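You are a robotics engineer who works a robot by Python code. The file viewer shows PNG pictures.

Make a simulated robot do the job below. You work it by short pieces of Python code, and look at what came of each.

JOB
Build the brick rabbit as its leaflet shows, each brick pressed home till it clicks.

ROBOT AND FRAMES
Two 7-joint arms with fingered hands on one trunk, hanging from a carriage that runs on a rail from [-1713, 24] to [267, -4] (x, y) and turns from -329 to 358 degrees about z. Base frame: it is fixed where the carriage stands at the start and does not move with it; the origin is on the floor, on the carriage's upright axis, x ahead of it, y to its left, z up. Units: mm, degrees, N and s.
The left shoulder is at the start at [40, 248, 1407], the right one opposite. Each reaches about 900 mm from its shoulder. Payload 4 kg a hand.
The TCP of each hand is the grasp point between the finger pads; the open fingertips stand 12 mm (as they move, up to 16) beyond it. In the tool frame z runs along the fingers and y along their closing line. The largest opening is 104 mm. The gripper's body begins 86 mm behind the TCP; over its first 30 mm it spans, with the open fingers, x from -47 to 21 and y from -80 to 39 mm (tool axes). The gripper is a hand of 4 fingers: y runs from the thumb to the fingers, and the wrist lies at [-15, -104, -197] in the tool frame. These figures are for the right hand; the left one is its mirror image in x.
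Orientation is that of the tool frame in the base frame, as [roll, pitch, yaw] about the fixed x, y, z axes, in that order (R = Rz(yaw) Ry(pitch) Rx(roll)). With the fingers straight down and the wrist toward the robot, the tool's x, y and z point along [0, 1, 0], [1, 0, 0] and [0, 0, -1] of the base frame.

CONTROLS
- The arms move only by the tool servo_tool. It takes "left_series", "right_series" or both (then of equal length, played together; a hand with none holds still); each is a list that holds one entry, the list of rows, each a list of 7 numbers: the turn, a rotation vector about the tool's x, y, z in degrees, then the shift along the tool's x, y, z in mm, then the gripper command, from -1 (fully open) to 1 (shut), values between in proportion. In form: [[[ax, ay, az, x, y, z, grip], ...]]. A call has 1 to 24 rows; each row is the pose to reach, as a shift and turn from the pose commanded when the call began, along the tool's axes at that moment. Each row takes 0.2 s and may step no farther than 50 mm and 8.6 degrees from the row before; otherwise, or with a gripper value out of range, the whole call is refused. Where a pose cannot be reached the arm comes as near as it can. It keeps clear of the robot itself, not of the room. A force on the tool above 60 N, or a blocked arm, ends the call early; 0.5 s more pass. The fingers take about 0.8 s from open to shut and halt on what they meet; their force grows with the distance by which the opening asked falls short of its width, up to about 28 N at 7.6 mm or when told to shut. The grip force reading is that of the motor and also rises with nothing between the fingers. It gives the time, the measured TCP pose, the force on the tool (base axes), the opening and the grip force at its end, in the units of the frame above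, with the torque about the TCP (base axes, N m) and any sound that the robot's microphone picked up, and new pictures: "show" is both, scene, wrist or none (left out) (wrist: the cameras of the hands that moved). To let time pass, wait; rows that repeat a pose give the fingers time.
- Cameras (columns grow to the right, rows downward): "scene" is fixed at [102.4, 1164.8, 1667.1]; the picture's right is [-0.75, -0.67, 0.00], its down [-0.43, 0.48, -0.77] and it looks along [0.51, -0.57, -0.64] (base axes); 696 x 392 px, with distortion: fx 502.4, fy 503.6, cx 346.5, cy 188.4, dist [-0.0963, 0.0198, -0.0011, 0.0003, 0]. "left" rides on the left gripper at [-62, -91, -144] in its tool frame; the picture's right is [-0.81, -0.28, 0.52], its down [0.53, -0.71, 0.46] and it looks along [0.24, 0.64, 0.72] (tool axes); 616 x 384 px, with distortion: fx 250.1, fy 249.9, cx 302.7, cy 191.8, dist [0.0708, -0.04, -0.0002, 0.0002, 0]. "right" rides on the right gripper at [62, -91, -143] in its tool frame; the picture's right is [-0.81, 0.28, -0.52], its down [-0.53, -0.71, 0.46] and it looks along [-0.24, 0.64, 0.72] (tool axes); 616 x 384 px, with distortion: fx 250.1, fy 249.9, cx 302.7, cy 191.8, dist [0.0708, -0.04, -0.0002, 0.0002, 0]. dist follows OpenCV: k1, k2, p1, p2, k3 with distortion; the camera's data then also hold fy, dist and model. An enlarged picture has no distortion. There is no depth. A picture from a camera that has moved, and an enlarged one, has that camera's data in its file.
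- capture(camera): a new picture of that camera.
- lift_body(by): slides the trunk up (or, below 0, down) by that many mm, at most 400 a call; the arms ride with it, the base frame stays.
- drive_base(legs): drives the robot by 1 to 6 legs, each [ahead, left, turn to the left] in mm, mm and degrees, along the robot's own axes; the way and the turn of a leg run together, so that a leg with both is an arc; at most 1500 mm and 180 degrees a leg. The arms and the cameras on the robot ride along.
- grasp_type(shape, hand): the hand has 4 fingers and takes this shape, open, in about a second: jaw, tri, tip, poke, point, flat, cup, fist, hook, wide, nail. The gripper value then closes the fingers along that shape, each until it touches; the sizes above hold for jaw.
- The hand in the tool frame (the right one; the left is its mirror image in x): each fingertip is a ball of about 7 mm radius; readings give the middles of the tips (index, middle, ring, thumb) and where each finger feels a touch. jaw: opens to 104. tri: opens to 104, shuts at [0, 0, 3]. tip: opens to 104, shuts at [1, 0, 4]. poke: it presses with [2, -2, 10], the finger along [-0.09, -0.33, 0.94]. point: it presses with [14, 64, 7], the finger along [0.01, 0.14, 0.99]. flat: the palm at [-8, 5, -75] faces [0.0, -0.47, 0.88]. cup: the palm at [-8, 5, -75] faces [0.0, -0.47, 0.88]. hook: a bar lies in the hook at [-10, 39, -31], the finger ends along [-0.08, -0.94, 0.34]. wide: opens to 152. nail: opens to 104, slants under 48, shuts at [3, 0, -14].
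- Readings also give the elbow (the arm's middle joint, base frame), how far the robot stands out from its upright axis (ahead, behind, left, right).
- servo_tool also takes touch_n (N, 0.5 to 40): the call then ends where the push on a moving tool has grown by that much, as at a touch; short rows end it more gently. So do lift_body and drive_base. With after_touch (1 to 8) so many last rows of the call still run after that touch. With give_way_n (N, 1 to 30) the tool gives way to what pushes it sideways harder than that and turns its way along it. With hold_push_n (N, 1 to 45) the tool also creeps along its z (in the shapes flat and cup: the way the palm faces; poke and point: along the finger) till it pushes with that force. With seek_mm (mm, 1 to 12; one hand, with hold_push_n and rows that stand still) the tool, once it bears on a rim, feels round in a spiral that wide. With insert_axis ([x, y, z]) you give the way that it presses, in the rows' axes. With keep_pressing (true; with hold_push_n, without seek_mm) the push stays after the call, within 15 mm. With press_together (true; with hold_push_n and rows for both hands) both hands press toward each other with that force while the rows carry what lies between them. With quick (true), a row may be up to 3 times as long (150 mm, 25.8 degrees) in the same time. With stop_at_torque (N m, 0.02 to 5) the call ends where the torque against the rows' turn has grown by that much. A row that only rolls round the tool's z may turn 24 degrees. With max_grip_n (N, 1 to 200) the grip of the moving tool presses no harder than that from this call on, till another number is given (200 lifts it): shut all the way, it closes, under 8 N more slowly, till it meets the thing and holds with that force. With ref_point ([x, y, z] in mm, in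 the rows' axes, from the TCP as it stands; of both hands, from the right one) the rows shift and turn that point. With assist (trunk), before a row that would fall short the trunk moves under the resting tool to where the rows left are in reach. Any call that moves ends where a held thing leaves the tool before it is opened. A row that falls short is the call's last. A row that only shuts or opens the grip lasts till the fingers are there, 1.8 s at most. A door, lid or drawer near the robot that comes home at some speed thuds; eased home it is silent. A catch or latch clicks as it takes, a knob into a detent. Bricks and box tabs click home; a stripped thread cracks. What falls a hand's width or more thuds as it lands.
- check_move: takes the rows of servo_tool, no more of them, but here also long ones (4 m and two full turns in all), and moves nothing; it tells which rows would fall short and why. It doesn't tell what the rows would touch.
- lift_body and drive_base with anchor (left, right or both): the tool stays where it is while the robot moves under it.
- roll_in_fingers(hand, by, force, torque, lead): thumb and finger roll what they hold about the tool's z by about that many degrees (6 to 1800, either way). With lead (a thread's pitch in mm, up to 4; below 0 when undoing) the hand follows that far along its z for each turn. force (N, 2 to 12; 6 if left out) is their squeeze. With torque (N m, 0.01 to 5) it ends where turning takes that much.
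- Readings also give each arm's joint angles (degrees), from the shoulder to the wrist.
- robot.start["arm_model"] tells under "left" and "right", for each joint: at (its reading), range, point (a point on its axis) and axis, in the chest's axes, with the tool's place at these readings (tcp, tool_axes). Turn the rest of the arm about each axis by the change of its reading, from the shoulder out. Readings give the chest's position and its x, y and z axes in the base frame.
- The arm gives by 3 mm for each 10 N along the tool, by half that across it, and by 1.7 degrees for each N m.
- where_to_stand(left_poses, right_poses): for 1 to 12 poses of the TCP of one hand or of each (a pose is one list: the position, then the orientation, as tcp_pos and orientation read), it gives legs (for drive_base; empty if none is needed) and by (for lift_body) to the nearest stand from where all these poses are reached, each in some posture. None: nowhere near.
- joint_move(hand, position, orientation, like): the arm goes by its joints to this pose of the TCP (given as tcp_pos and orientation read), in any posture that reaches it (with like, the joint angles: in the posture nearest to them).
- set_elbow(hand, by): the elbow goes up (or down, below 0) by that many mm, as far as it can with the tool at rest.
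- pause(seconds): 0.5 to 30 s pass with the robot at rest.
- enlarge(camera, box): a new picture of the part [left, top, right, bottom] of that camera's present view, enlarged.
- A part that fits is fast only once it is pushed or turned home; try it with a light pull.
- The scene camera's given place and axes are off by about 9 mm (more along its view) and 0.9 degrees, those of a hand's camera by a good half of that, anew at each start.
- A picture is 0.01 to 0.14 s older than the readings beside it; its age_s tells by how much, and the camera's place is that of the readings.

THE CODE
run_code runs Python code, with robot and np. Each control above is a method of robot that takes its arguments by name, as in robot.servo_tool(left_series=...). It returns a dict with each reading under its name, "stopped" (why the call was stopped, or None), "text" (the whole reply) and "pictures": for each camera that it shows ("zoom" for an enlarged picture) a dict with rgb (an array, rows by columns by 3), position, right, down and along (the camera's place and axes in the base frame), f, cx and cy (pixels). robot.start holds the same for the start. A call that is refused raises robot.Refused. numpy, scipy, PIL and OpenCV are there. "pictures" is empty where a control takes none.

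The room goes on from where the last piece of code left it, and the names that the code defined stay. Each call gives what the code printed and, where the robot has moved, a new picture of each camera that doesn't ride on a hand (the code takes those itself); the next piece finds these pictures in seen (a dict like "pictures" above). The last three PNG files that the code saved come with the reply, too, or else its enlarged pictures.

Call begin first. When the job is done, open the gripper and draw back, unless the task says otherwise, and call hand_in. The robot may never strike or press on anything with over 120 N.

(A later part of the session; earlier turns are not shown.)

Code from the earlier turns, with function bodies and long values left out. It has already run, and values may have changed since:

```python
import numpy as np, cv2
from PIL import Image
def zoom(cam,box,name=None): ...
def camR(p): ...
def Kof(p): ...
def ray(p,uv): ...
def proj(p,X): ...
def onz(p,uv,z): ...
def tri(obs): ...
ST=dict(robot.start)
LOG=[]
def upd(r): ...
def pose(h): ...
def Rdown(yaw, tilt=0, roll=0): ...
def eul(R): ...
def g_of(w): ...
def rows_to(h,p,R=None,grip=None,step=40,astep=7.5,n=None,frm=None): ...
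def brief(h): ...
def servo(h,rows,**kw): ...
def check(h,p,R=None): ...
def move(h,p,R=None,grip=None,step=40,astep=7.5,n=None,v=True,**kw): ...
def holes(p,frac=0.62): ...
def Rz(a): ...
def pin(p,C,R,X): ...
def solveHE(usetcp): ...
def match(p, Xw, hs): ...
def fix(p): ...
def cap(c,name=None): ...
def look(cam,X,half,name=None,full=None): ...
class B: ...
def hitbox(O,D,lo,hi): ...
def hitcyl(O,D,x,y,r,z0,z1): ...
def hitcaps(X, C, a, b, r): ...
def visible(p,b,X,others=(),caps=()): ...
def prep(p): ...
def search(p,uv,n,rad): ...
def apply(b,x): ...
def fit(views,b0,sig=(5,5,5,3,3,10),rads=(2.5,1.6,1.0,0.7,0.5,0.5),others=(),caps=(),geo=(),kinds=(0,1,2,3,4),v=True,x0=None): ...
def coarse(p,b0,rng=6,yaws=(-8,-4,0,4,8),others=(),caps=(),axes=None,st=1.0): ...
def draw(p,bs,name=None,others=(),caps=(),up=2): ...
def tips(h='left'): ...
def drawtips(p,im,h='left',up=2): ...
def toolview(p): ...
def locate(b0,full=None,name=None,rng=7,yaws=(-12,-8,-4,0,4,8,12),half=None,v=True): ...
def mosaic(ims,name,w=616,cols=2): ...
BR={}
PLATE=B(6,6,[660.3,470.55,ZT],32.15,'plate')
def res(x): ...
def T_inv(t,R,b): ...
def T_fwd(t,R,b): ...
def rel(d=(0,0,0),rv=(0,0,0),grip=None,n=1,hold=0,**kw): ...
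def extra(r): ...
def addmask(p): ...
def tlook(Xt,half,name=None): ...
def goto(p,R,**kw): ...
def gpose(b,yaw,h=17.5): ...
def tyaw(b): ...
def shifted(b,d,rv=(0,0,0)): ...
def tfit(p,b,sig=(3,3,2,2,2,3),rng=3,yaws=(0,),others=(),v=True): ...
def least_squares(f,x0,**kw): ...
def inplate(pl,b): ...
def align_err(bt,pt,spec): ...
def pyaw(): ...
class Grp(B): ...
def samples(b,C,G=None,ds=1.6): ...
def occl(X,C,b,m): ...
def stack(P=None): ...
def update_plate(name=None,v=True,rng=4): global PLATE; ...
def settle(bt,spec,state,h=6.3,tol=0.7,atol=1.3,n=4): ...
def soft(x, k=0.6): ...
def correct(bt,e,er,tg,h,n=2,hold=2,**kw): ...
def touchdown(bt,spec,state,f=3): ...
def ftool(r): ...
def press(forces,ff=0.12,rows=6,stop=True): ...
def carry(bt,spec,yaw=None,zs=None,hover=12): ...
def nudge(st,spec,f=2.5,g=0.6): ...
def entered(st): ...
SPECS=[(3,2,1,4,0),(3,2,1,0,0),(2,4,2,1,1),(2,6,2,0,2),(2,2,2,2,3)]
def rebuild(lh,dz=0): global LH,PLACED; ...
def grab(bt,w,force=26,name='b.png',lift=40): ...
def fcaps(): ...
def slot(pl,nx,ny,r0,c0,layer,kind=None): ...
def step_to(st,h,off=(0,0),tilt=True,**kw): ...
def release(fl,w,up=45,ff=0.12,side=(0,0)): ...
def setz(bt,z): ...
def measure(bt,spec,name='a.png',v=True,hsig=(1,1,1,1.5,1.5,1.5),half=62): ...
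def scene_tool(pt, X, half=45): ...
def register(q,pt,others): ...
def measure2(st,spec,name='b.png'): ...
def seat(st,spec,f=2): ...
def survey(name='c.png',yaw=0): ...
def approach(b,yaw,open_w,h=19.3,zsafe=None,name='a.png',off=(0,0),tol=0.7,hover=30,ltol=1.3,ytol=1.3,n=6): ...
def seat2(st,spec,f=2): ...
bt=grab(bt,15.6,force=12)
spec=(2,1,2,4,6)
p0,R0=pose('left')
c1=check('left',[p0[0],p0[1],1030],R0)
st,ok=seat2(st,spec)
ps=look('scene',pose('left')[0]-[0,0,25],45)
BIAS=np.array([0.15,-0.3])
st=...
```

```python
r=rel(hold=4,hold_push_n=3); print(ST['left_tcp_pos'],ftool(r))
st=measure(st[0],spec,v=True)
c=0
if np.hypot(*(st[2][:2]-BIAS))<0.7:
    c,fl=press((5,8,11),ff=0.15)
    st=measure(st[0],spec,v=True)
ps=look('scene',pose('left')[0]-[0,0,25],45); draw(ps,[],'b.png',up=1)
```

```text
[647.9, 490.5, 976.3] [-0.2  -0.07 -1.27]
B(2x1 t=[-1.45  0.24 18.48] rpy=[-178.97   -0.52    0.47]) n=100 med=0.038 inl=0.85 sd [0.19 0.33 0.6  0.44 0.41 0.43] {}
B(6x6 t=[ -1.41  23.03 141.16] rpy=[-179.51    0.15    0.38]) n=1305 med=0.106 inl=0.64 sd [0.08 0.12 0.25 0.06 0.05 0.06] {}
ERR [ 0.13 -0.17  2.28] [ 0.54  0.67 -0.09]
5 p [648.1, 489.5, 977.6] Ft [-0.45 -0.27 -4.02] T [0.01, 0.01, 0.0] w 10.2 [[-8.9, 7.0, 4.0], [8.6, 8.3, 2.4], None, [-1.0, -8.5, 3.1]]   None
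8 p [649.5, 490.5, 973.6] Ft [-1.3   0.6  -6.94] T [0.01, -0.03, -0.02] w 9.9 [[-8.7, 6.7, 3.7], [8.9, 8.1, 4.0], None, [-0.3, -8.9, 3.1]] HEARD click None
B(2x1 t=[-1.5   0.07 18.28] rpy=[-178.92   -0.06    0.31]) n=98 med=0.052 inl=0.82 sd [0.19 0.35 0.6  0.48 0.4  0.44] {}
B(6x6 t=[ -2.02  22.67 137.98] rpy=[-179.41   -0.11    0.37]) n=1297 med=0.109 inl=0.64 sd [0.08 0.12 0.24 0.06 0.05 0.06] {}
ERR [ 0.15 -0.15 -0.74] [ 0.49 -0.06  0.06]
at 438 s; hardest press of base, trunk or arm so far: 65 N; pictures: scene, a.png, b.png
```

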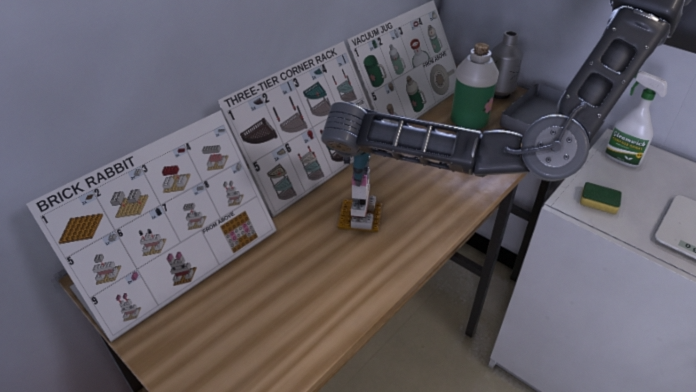

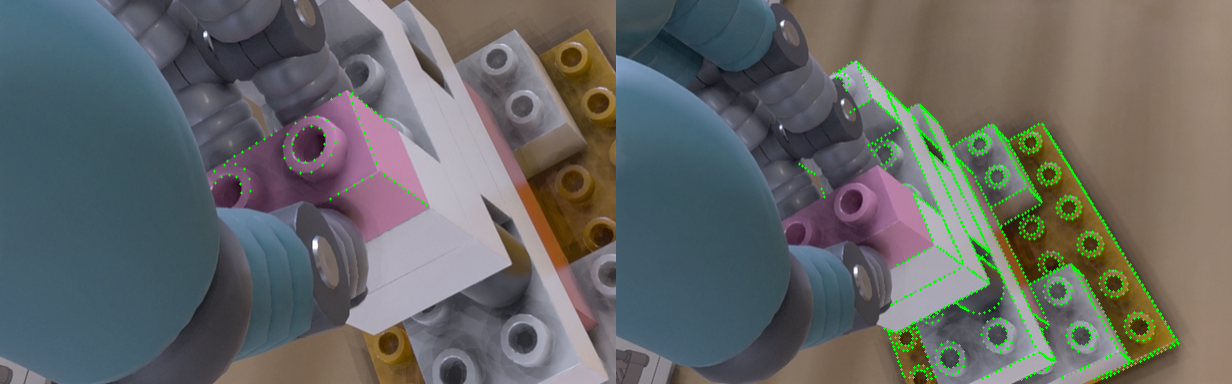

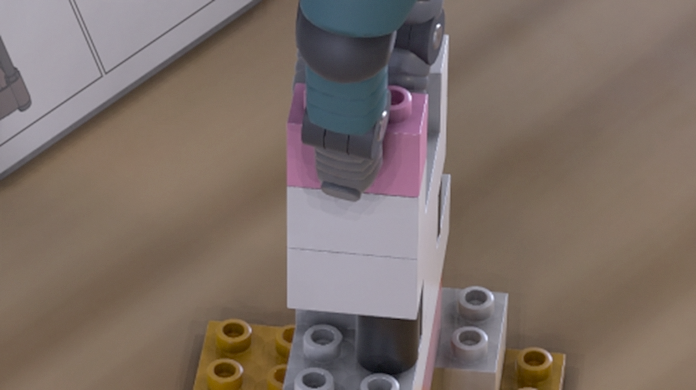

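```python
release(fl,27,ff=0.15,up=50)
SPECS.append(spec); rebuild(19.2)
pt,q=survey(yaw=-90)
t,R=gpose(BR['pinkB'],-120.2,19); c1=check('left',[t[0],t[1],1033],R); print(c1[:200]); assert 'every row' in c1
bt=approach(BR['pinkB'],-120.2,32,h=18.6,zsafe=1033,off=(-0.2,0.3),ltol=0.9,ytol=0.8)
bt=grab(bt,15.6,force=12)
```

```text
left t=439.1 p=[647.5, 489.2, 974.5] o=[179.6, 0.4, 33.2] F=[0.2, 0.2, 0.9] T=[0.01, -0.05, 0.01] w=9.6 gf=12.7 stop=None 
left t=440.7 p=[647.5, 489.1, 974.4] o=[179.6, 0.4, 33.2] F=[0.7, 0.3, 0.5] T=[-0.04, 0.03, 0.02] w=25.9 gf=0.1 stop=None  None
left t=442.6 p=[648.6, 488.5, 1024.5] o=[179.6, 0.4, 33.2] F=[0.2, -0.1, 0.0] T=[0.04, 0.01, 0.0] w=25.9 gf=0.0 stop=None 
B(6x6 t=[-54.25  11.29 197.11] rpy=[179.92  -0.21   0.05]) n=1563 med=0.116 inl=0.60 sd [0.06 0.1  0.25 0.04 0.04 0.06] {}
PLATE B(6x6 t=[659.23 467.19 835.17] rpy=[ 0.02  0.11 33.05])
every row is in reach
left fingertips at the last pose, as now bent (base frame): [[541.0, 134.0, 1030.0], [557.0, 125.0, 1030.0], [585.0, 141.0, 1089.0], [571.0, 167.0, 1031.0]]
left t=447.4 p=[558.6, 144.5, 881.1] o=[179.8, 0.0, -30.1] F=[0.5, -1.1, 0.9] T=[-0.01, -0.01, 0.02] w=29.1 gf=0.0 stop=None err [-0.9 -1.7 -2.7]
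[313.2, 373.3, 1158.5] [8.8, 26.2, -32.3, 86.8, -115.5, 84.6, 82.5]
B(2x1 t=[ 0.18 -2.15 46.6 ] rpy=[-179.85    0.08    0.1 ]) n=135 med=0.075 inl=0.82 sd [0.14 0.22 0.45 0.24 0.24 0.34] {}
B(2x1 t=[-0.49  0.69 22.22] rpy=[-179.82    0.07   -0.28]) n=139 med=0.035 inl=0.81 sd [0.16 0.26 0.48 0.23 0.24 0.28] {}
B(2x1 t=[-0.75  1.54 19.22] rpy=[-179.78    0.05   -0.27]) n=139 med=0.028 inl=0.85 sd [0.16 0.26 0.47 0.22 0.24 0.27] {}
B(2x1 t=[ 0.6   0.68 19.18] rpy=[-179.78    0.02   -0.28]) n=131 med=0.032 inl=0.82 sd [0.17 0.29 0.51 0.22 0.25 0.3 ] {}
left t=450.3 p=[559.3, 147.5, 853.3] o=[179.8, 0.0, -30.6] F=[0.0, 0.8, -0.5] T=[0.0, 0.02, 0.0] w=29.1 gf=0.1 stop=None
left t=452.7 p=[559.4, 147.5, 853.3] o=[179.8, 0.0, -30.6] F=[-0.3, 0.3, -0.5] T=[0.0, -0.02, 0.01] w=9.2 gf=11.7 stop=None left_mean force: [0.05, 0.23, 0.13] | left_touch: [[-7.6, 7.5, 3.6], [9.7, 7.5, 3.2], -, [-0.3, -7.9, 3.3]] [[-7.6, 12.0, 4.9], [8.9, 13.2, 3.7], [25.2, -6.7, -63.3], [0.2, -13.2, 2.8]]
B(2x1 t=[ 1.2   0.77 19.19] rpy=[-178.7     0.81    3.14]) n=92 med=0.037 inl=0.79 sd [0.21 0.38 0.67 0.46 0.45 0.46] {}
left t=454.1 p=[559.3, 147.2, 892.7] o=[179.9, 0.0, -30.5] F=[0.0, 0.0, 0.5] T=[-0.03, 0.01, -0.01] w=8.8 gf=12.4 stop=None left_touch: [[-7.8, 6.2, 3.1], [8.9, 8.7, 3.8], -, [0.1, -7.4, 2.8]]
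B(2x1 t=[ 0.97  0.81 19.33] rpy=[-178.46    0.11    3.7 ]) n=91 med=0.038 inl=0.85 sd [0.21 0.37 0.67 0.49 0.42 0.44] {}
at 454 s; hardest press of base, trunk or arm so far: 65 N; pictures: scene, c.png, a.png, b.png
```

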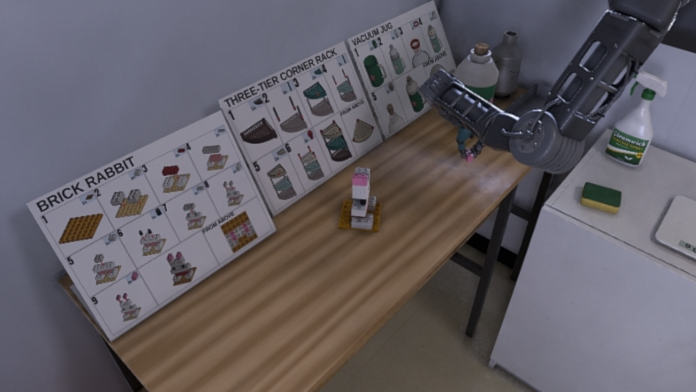

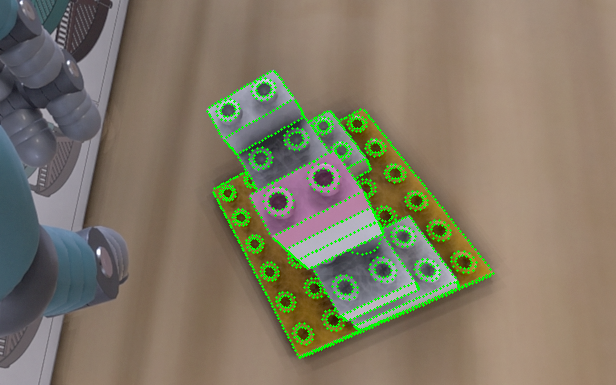

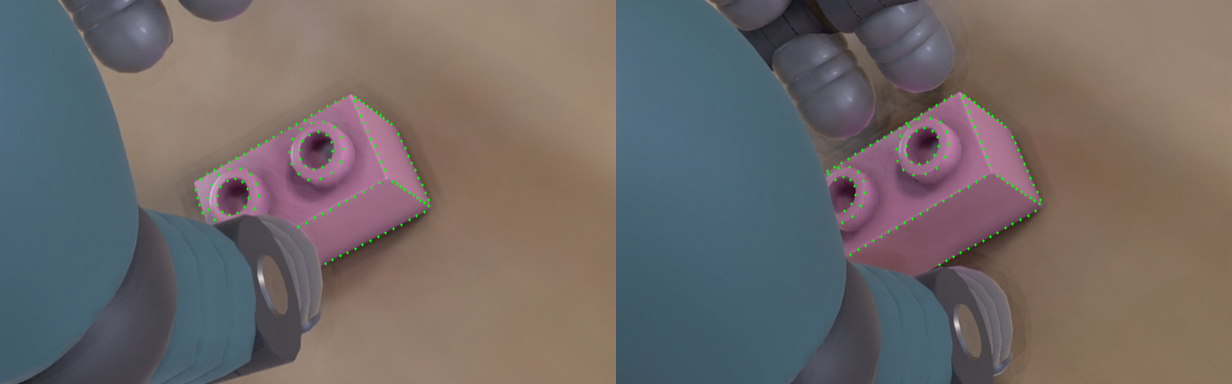

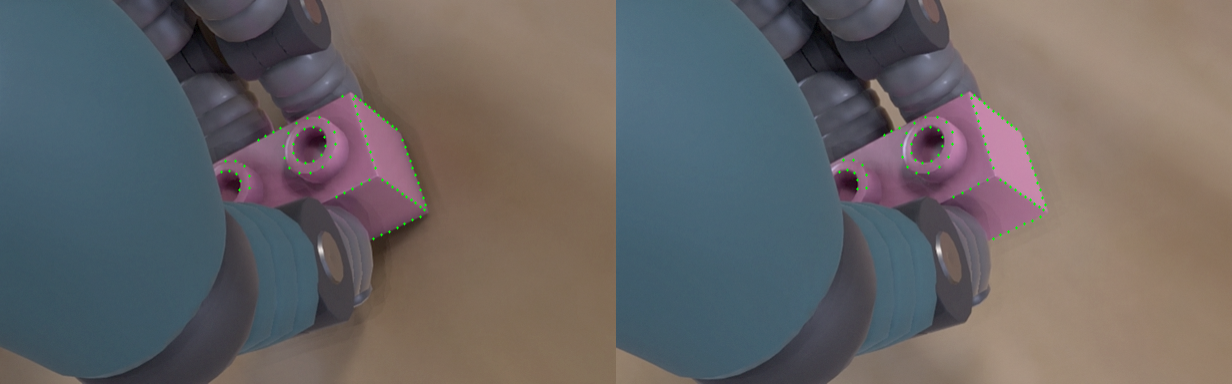

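```python
spec=(2,1,2,1,6)
st=carry(bt,spec,zs=1038,yaw=-90,hover=14); print(ST['left_elbow'],ST['left_joint angles'])
st,r=step_to(st,7,off=BIAS,touch_n=2)
for i in range(4):
    if np.hypot(*(st[2][:2]-BIAS))<0.45 and abs(st[3][2])<1.5 and abs(st[3][:2]).max()<1.5 and 4<st[2][2]<6.3: break
    st,r=step_to(st,5.2,off=BIAS)
```

```text
left t=457.6 p=[670.4, 449.2, 1037.2] o=[-179.8, 0.0, 33.3] F=[-0.4, -0.4, 0.3] T=[0.0, -0.03, -0.05] w=8.8 gf=11.8 stop=None err [-1.9  2.1 -0.8]
B(2x1 t=[ 0.86  0.64 19.2 ] rpy=[-178.55    0.24    2.5 ]) n=92 med=0.045 inl=0.85 sd [0.2  0.35 0.63 0.47 0.42 0.44] {}
B(6x6 t=[  0.97 -21.42 201.91] rpy=[179.93  -0.26   0.23]) n=1604 med=0.106 inl=0.65 sd [0.07 0.05 0.22 0.03 0.04 0.05] {}
ERR [-0.86  1.7  62.47] [ 1.52 -0.53 -2.26]
cmd [ 0.27  0.79 48.49] [-1.21 -0.27 -1.97] [-0.4, 0.5, -0.3] None
B(2x1 t=[ 0.84  0.53 19.01] rpy=[-178.56    0.37    2.42]) n=95 med=0.045 inl=0.83 sd [0.2  0.35 0.61 0.49 0.42 0.41] {}
B(6x6 t=[  1.61 -26.05 153.26] rpy=[-178.56   -0.23    1.86]) n=1489 med=0.112 inl=0.60 sd [0.08 0.06 0.22 0.03 0.04 0.06] {}
ERR [-0.46  0.79 14.68] [-0.   -0.62 -0.55]
[278.9, 454.9, 1204.7] [1.8, 39.9, 8.4, 81.6, -105.0, 76.4, 109.1]
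cmd [0.36 0.37 7.69] [ 0.01 -0.31 -0.28] [-0.5, 0.4, -0.4] None
B(2x1 t=[ 0.81  0.46 18.9 ] rpy=[-178.56    0.4     2.41]) n=95 med=0.038 inl=0.86 sd [0.19 0.34 0.6  0.46 0.41 0.4 ] {}
B(6x6 t=[  3.01 -27.07 146.3 ] rpy=[-178.46    0.25    2.41]) n=1453 med=0.110 inl=0.61 sd [0.09 0.06 0.22 0.03 0.04 0.06] {}
ERR [-0.49 -0.15  7.91] [-0.11 -0.15  0.  ]
cmd [0.33 0.01 2.71] [-0. -0. -0.] [0.2, 1.1, 0.1] None
B(2x1 t=[ 0.81  0.44 18.84] rpy=[-178.61    0.45    2.38]) n=95 med=0.033 inl=0.85 sd [0.19 0.33 0.6  0.46 0.41 0.4 ] {}
B(6x6 t=[  3.01 -27.94 142.91] rpy=[-178.47    0.28    2.43]) n=1467 med=0.111 inl=0.60 sd [0.09 0.06 0.22 0.03 0.04 0.06] {}
ERR [-0.38 -1.12  4.59] [-0.14 -0.16  0.05]
cmd [ 0.28 -0.38 -0.62] [-0. -0. -0.] [-0.9, -0.3, -0.4] None
B(2x1 t=[ 0.79  0.43 18.8 ] rpy=[-178.62    0.43    2.39]) n=95 med=0.032 inl=0.85 sd [0.19 0.33 0.6  0.46 0.41 0.4 ] {}
B(6x6 t=[  1.93 -26.72 144.01] rpy=[-178.48    0.25    2.4 ]) n=1454 med=0.113 inl=0.59 sd [0.09 0.06 0.22 0.03 0.04 0.06] {}
ERR [0.54 0.16 5.68] [-0.14 -0.19  0.01]
cmd [-0.2   0.21  0.49] [-0. -0. -0.] [-1.0, -0.4, -1.4] None
B(2x1 t=[ 0.8   0.44 18.81] rpy=[-178.64    0.44    2.39]) n=94 med=0.032 inl=0.85 sd [0.19 0.33 0.6  0.46 0.41 0.4 ] {}
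B(6x6 t=[  1.95 -26.67 142.88] rpy=[-178.49    0.23    2.41]) n=1459 med=0.112 inl=0.61 sd [0.08 0.06 0.22 0.03 0.04 0.06] {}
ERR [0.49 0.16 4.54] [-0.16 -0.21  0.02]
cmd [-0.18  0.24 -0.65] [-0. -0. -0.] [-0.7, -0.9, -0.1] None
B(2x1 t=[ 0.79  0.43 18.8 ] rpy=[-178.64    0.45    2.39]) n=94 med=0.032 inl=0.85 sd [0.19 0.33 0.6  0.46 0.41 0.4 ] {}
B(6x6 t=[  2.93 -27.08 143.94] rpy=[-178.47    0.23    2.38]) n=1457 med=0.111 inl=0.60 sd [0.09 0.06 0.22 0.03 0.04 0.06] {}
ERR [-0.5  -0.23  5.63] [-0.17 -0.22 -0.  ]
at 462 s; hardest press of base, trunk or arm so far: 65 N; pictures: scene, c.png, a.png
```

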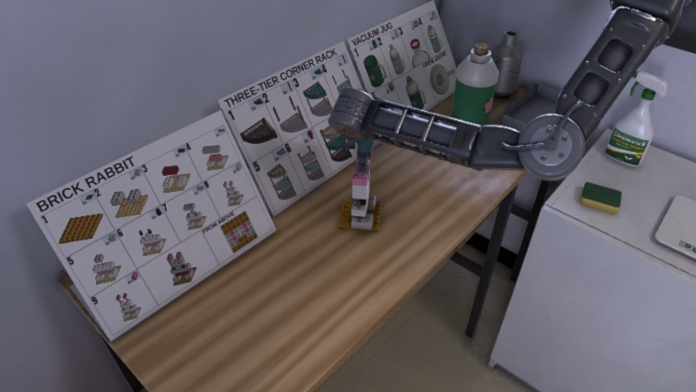

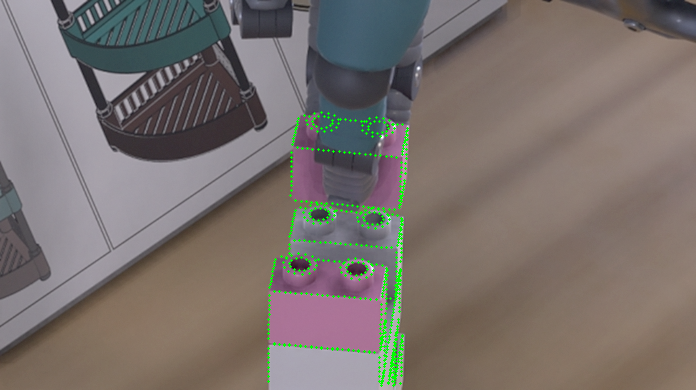

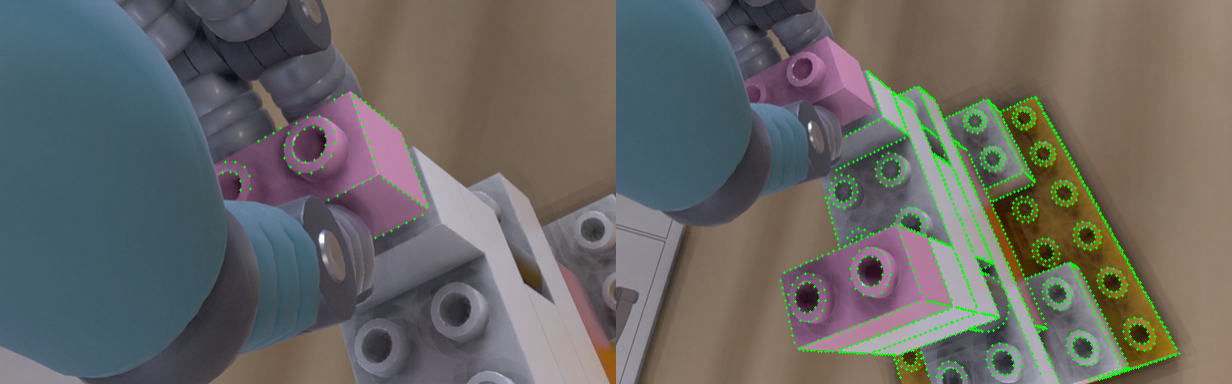

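```python
r=rel(st[4].R@[0.15,0,0],n=1,hold=5,hold_push_n=3); print(ST['left_tcp_pos'],ftool(r))
st=measure(st[0],spec,v=True)
c=0
if np.hypot(*(st[2][:2]-BIAS))<0.7:
    c,fl=press((5,8,11),ff=0.15)
    st=measure(st[0],spec,v=True)
ps=look('scene',pose('left')[0]-[0,0,25],45); draw(ps,[],'b.png',up=1)
```

```text
[671.2, 448.1, 977.9] [-0.19  0.03 -1.86]
B(2x1 t=[ 0.55  0.41 18.58] rpy=[-178.57   -0.17    2.18]) n=94 med=0.035 inl=0.87 sd [0.19 0.33 0.59 0.45 0.41 0.41] {}
B(6x6 t=[  1.97 -27.25 140.44] rpy=[-178.4     0.18    2.51]) n=1457 med=0.108 inl=0.61 sd [0.08 0.06 0.21 0.03 0.04 0.06] {}
ERR [ 0.17 -0.29  2.38] [-0.17  0.35  0.32]
5 p [672.4, 448.6, 975.9] Ft [-0.89  0.26 -4.28] T [0.0, 0.02, 0.03] w 8.8 [[-7.4, 7.0, 3.5], [8.6, 7.9, 3.2], None, [0.1, -8.2, 2.5]]   None
8 p [672.2, 448.8, 973.1] Ft [-0.93  0.87 -7.48] T [-0.02, -0.01, -0.03] w 8.6 [[-9.1, 7.2, 5.3], [8.7, 8.0, 3.9], None, [-0.9, -7.7, 3.0]] HEARD click None
B(2x1 t=[ 0.05  0.42 18.34] rpy=[-178.25   -0.07    2.14]) n=80 med=0.061 inl=0.82 sd [0.21 0.37 0.64 0.52 0.55 0.46] {}
B(6x6 t=[  1.22 -27.33 136.9 ] rpy=[-178.29    0.07    2.43]) n=1432 med=0.110 inl=0.60 sd [0.09 0.06 0.22 0.03 0.04 0.06] {}
ERR [ 0.15 -0.21 -0.87] [0.04 0.15 0.29]
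at 466 s; hardest press of base, trunk or arm so far: 65 N; pictures: scene, a.png, b.png
```

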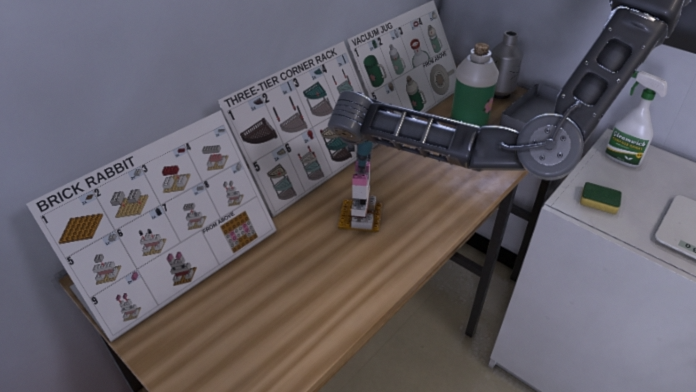

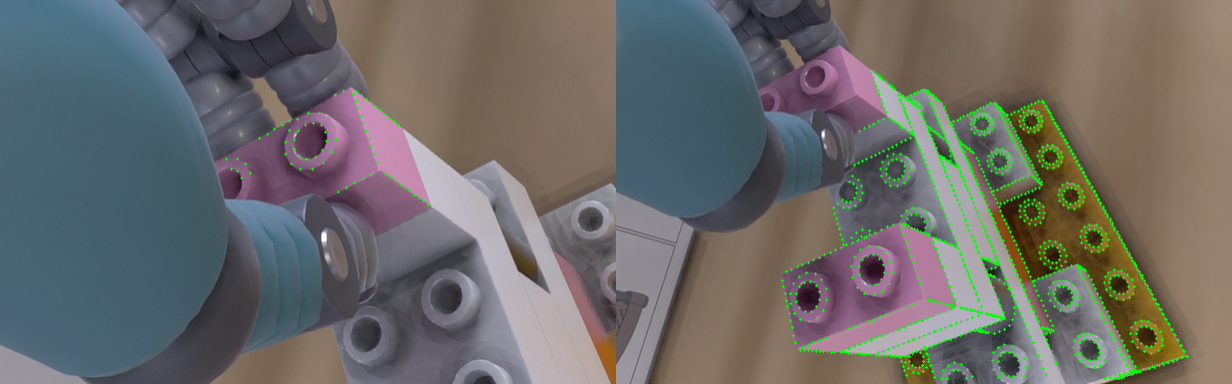

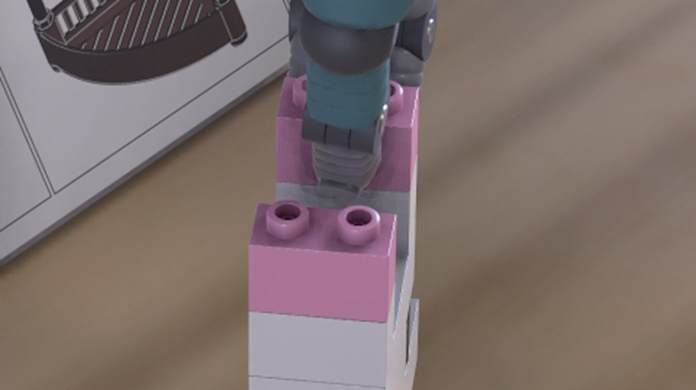

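```python
release(fl,26,ff=0.15,up=60)
SPECS.append(spec); rebuild(19.2)
print('sounds',[(t.split('\n')[0],l) for t in LOG for l in t.split('\n') if l.startswith('heard')])
goto([560,500,1040],Rdown(-45),v=False); print(ST['left_joint angles'])
for P,R in [([540,500,950],Rdown(-25,-15)),([540,520,950],Rdown(-35,-20))]:
    c1=check('left',P,R); print(c1[:200])
    if 'every row' in c1:
        goto(P,R); print(ST['left_elbow'],ST['left_joint angles']); break
cap('left','a.png')
p=look('left',PLATE.t+[0,0,70],95); draw(p,[],'b.png',up=2)
```

```text
left t=467.7 p=[672.3, 447.5, 973.9] o=[178.9, 0.6, 35.6] F=[0.6, 0.3, 0.3] T=[-0.03, -0.02, 0.03] w=8.5 gf=12.1 stop=None 
left t=469.1 p=[672.3, 447.5, 973.7] o=[178.9, 0.6, 35.4] F=[-0.8, -0.1, 0.4] T=[0.01, 0.05, -0.01] w=28.4 gf=0.0 stop=None  None
left t=470.9 p=[672.7, 448.9, 1033.3] o=[178.9, 0.5, 35.5] F=[-1.0, -0.7, -0.4] T=[-0.01, 0.02, 0.04] w=28.4 gf=0.1 stop=None 
sounds [('time_s: 103.8', 'heard: click'), ('time_s: 135.0', 'heard: click'), ('time_s: 161.1', 'heard: click'), ('time_s: 194.2', 'heard: click'), ('time_s: 227.2', 'heard: click'), ('time_s: 258.7', 'heard: click'), ('time_s: 291.3', 'heard: click'), ('time_s: 329.4', 'heard: click'), ('time_s: 361.4', 'heard: click'), ('time_s: 400.9', 'heard: click'), ('time_s: 437.8', 'heard: click'), ('time_s: 466.4', 'heard: click')]
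[-24.8, 39.3, 33.2, 101.9, -101.2, 78.6, 116.8]
every row is in reach
left fingertips at the last pose, as now bent (base frame): [[554.0, 484.0, 950.0], [562.0, 500.0, 950.0], [531.0, 532.0, 1001.0], [522.0, 509.0, 941.0]]
left t=473.5 p=[539.1, 500.9, 948.8] o=[165.4, 0.0, 65.3] F=[0.7, 0.6, 0.6] T=[-0.01, 0.02, 0.01] w=28.4 gf=0.1 stop=None err [-0.9  0.9 -1.2]
[125.1, 376.7, 1176.6] [-28.0, 20.6, 37.7, 95.4, -98.5, 60.9, 106.7]
at 474 s; hardest press of base, trunk or arm so far: 65 N; pictures: scene, a.png, b.png
```

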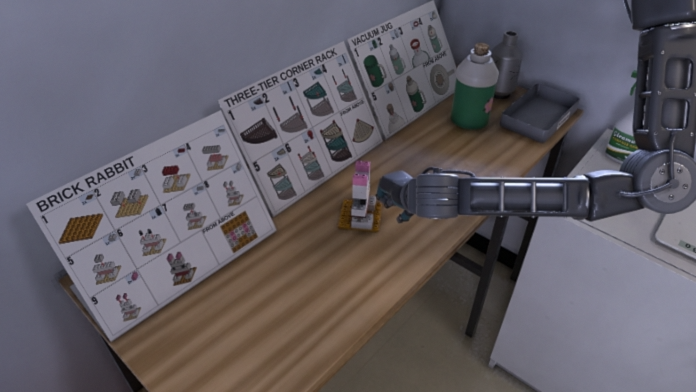

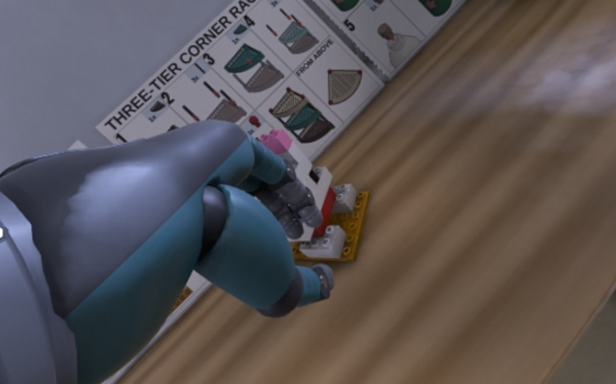

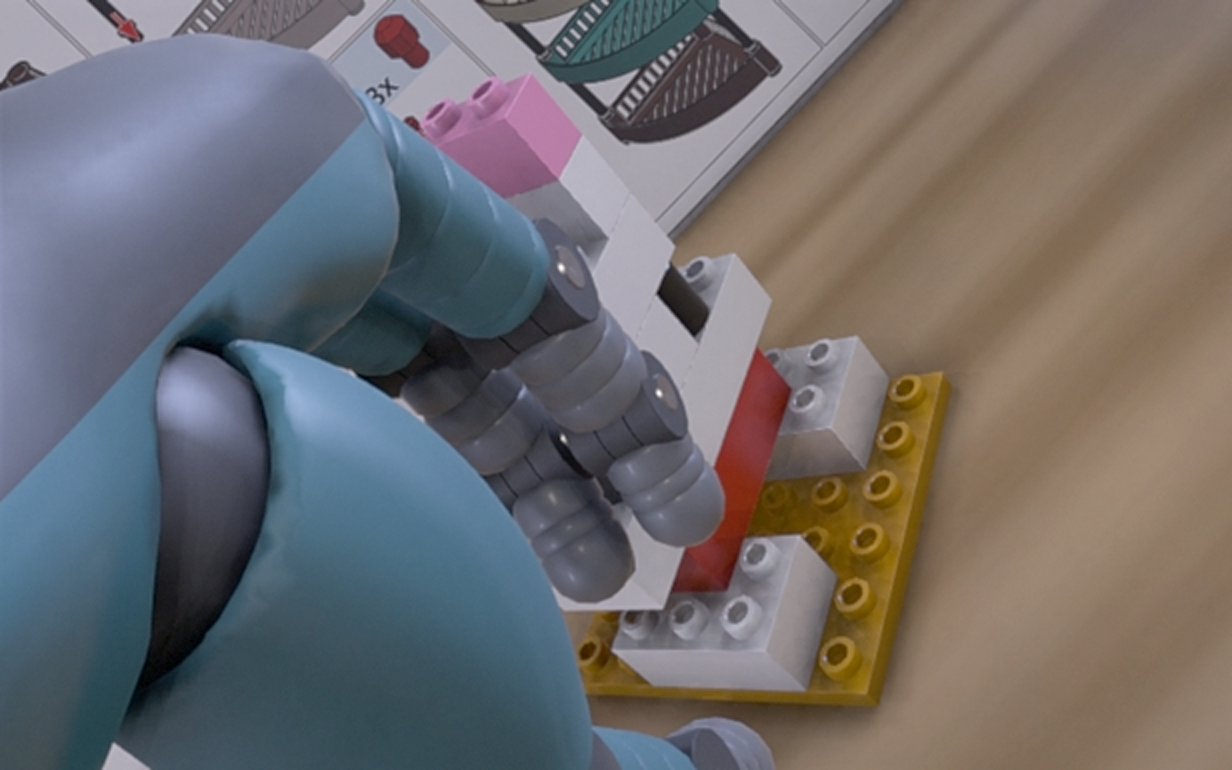

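```python
P,R=[500,545,960],Rdown(0,-15)
c1=check('left',P,R); print(c1[:200])
if 'every row' in c1: goto(P,R,grip=-1); print(ST['left_elbow'],ST['left_joint angles'])
p=look('left',PLATE.t+[0,0,70],100); draw(p,[],'b.png',up=2)
pt=T_inv(*pose('left'),stack()); q=addmask(toolview(p)); pt=tfit(q,pt,sig=(3,3,2,.3,.3,1.5),rng=4); draw(q,[pt],'a.png',caps=fcaps(),up=1)
ps=look('scene',PLATE.t+[0,0,70],85); draw(ps,[],'c.png',up=1)
```

```text
every row is in reach
left fingertips at the last pose, as now bent (base frame): [[521.0, 535.0, 961.0], [521.0, 553.0, 961.0], [479.0, 569.0, 1012.0], [481.0, 544.0, 952.0]]
left t=474.9 p=[500.9, 546.4, 959.9] o=[164.9, 0.2, 90.1] F=[-0.4, 0.4, 0.2] T=[-0.01, 0.01, 0.04] w=97.2 gf=0.1 stop=None err [ 0.9  1.4 -0.1]
[86.9, 333.0, 1175.3] [-33.9, 11.6, 44.5, 103.7, -108.1, 48.1, 124.2]
B(6x6 t=[-77.48 120.14 161.38] rpy=[-171.44  -12.92   56.19]) n=2099 med=0.244 inl=0.32 sd [0.07 0.25 0.23 0.11 0.07 0.1 ] {}
at 477 s; hardest press of base, trunk or arm so far: 65 N; pictures: scene, b.png, a.png, c.png
```

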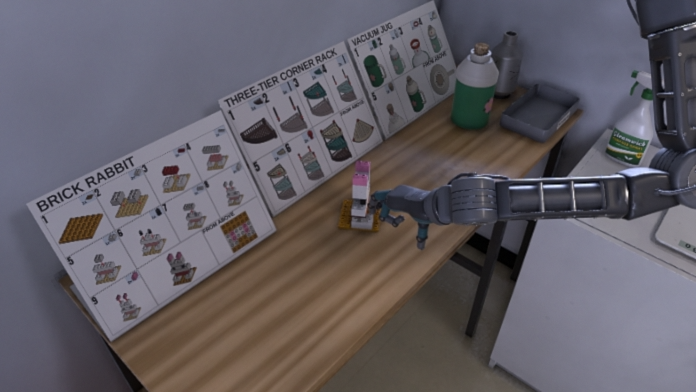

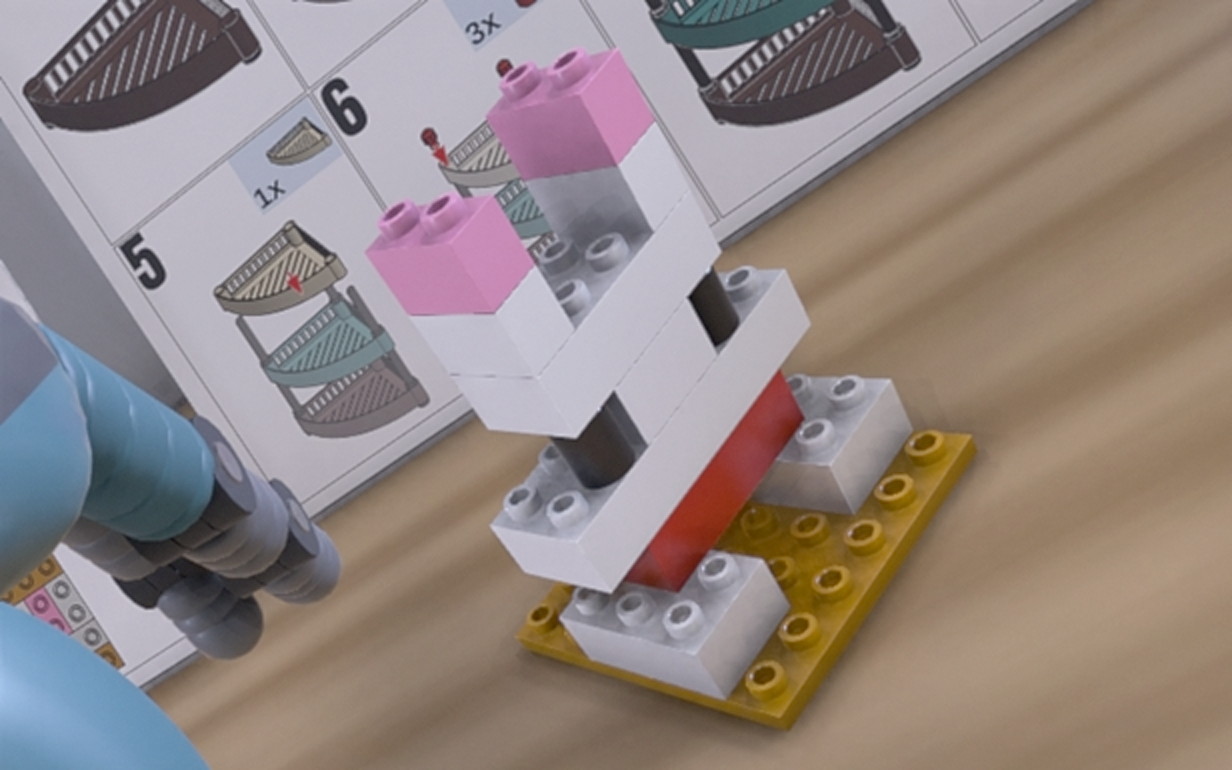

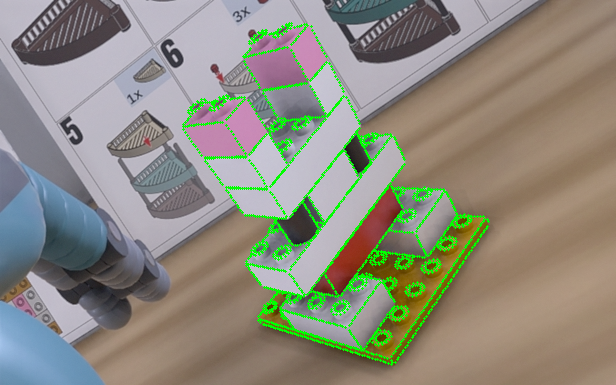

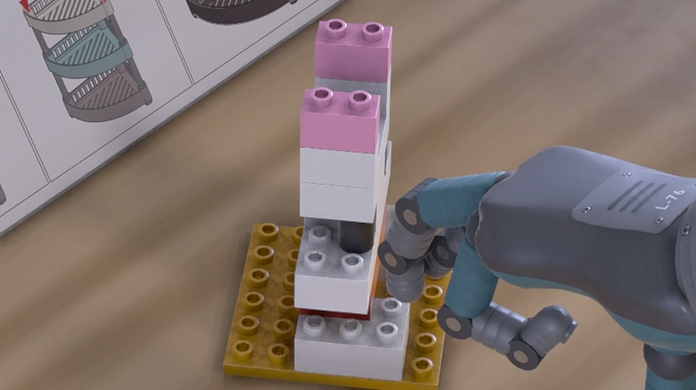

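```python
P,R=[500,560,1130],Rdown(-20,-10)
c1=check('left',P,R); print(c1[:120])
if 'every row' in c1: goto(P,R,grip=-1); print(ST['left_elbow'])
r=upd(robot.pause(seconds=2)); print(r.get('heard'),ST['left_gripper_width'],ST['right_gripper_width'])
S=cap('scene')
a=robot.start['pictures']['scene']['rgb']; b=S['rgb']
d=np.clip(np.abs(a.astype(int)-b.astype(int))*3,0,255).astype(np.uint8)
Image.fromarray(np.vstack([a,d])).save('a.png')
p=look('left',PLATE.t+[0,0,70],100); draw(p,[],'b.png',up=1)
```

```text
every row is in reach
left fingertips at the last pose, as now bent (base frame): [[551.0, 529.0, 1137.0], [557.0, 545.0
left t=480.3 p=[499.9, 558.3, 1130.3] o=[170.0, -0.2, 69.9] F=[0.7, 0.3, -0.7] T=[-0.01, 0.01, 0.01] w=97.2 gf=0.0 stop=None err [-0.1 -1.7  0.3]
[85.8, 432.3, 1236.0]
None 97.2 103.5
at 483 s; hardest press of base, trunk or arm so far: 65 N; pictures: scene, a.png, b.png
```

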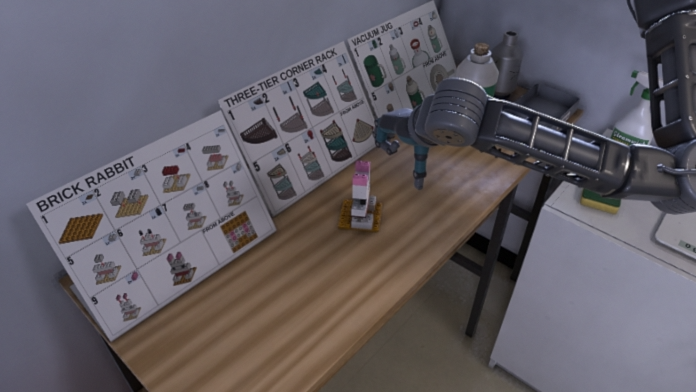

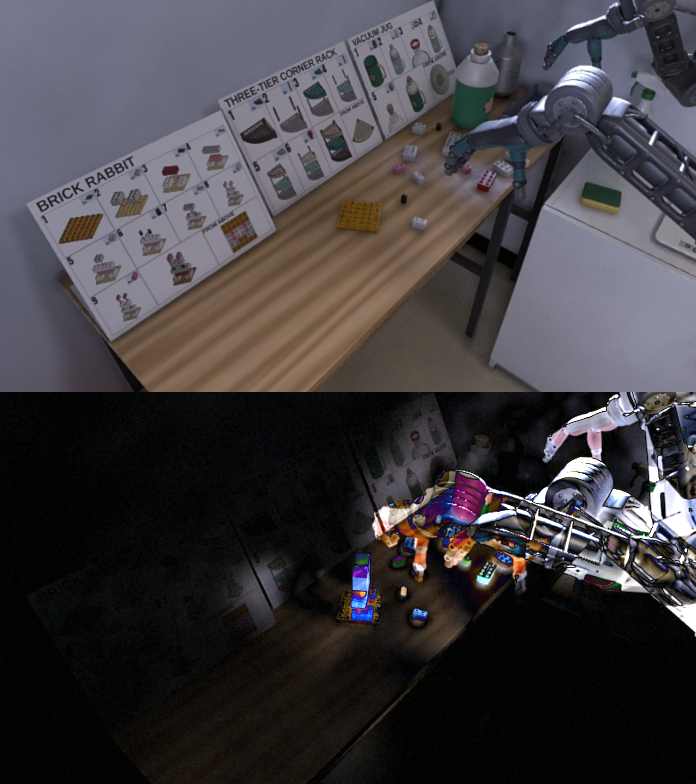

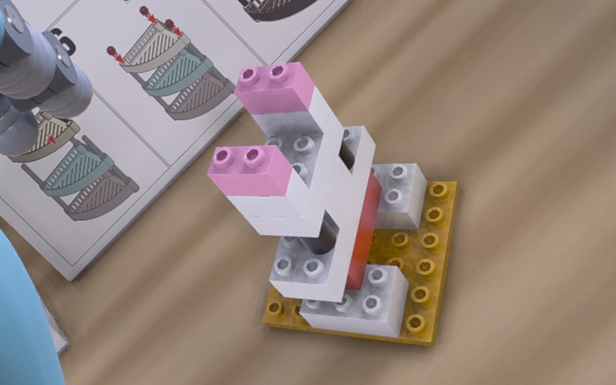

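Request:
hand_in()

```text
Handed in.
```

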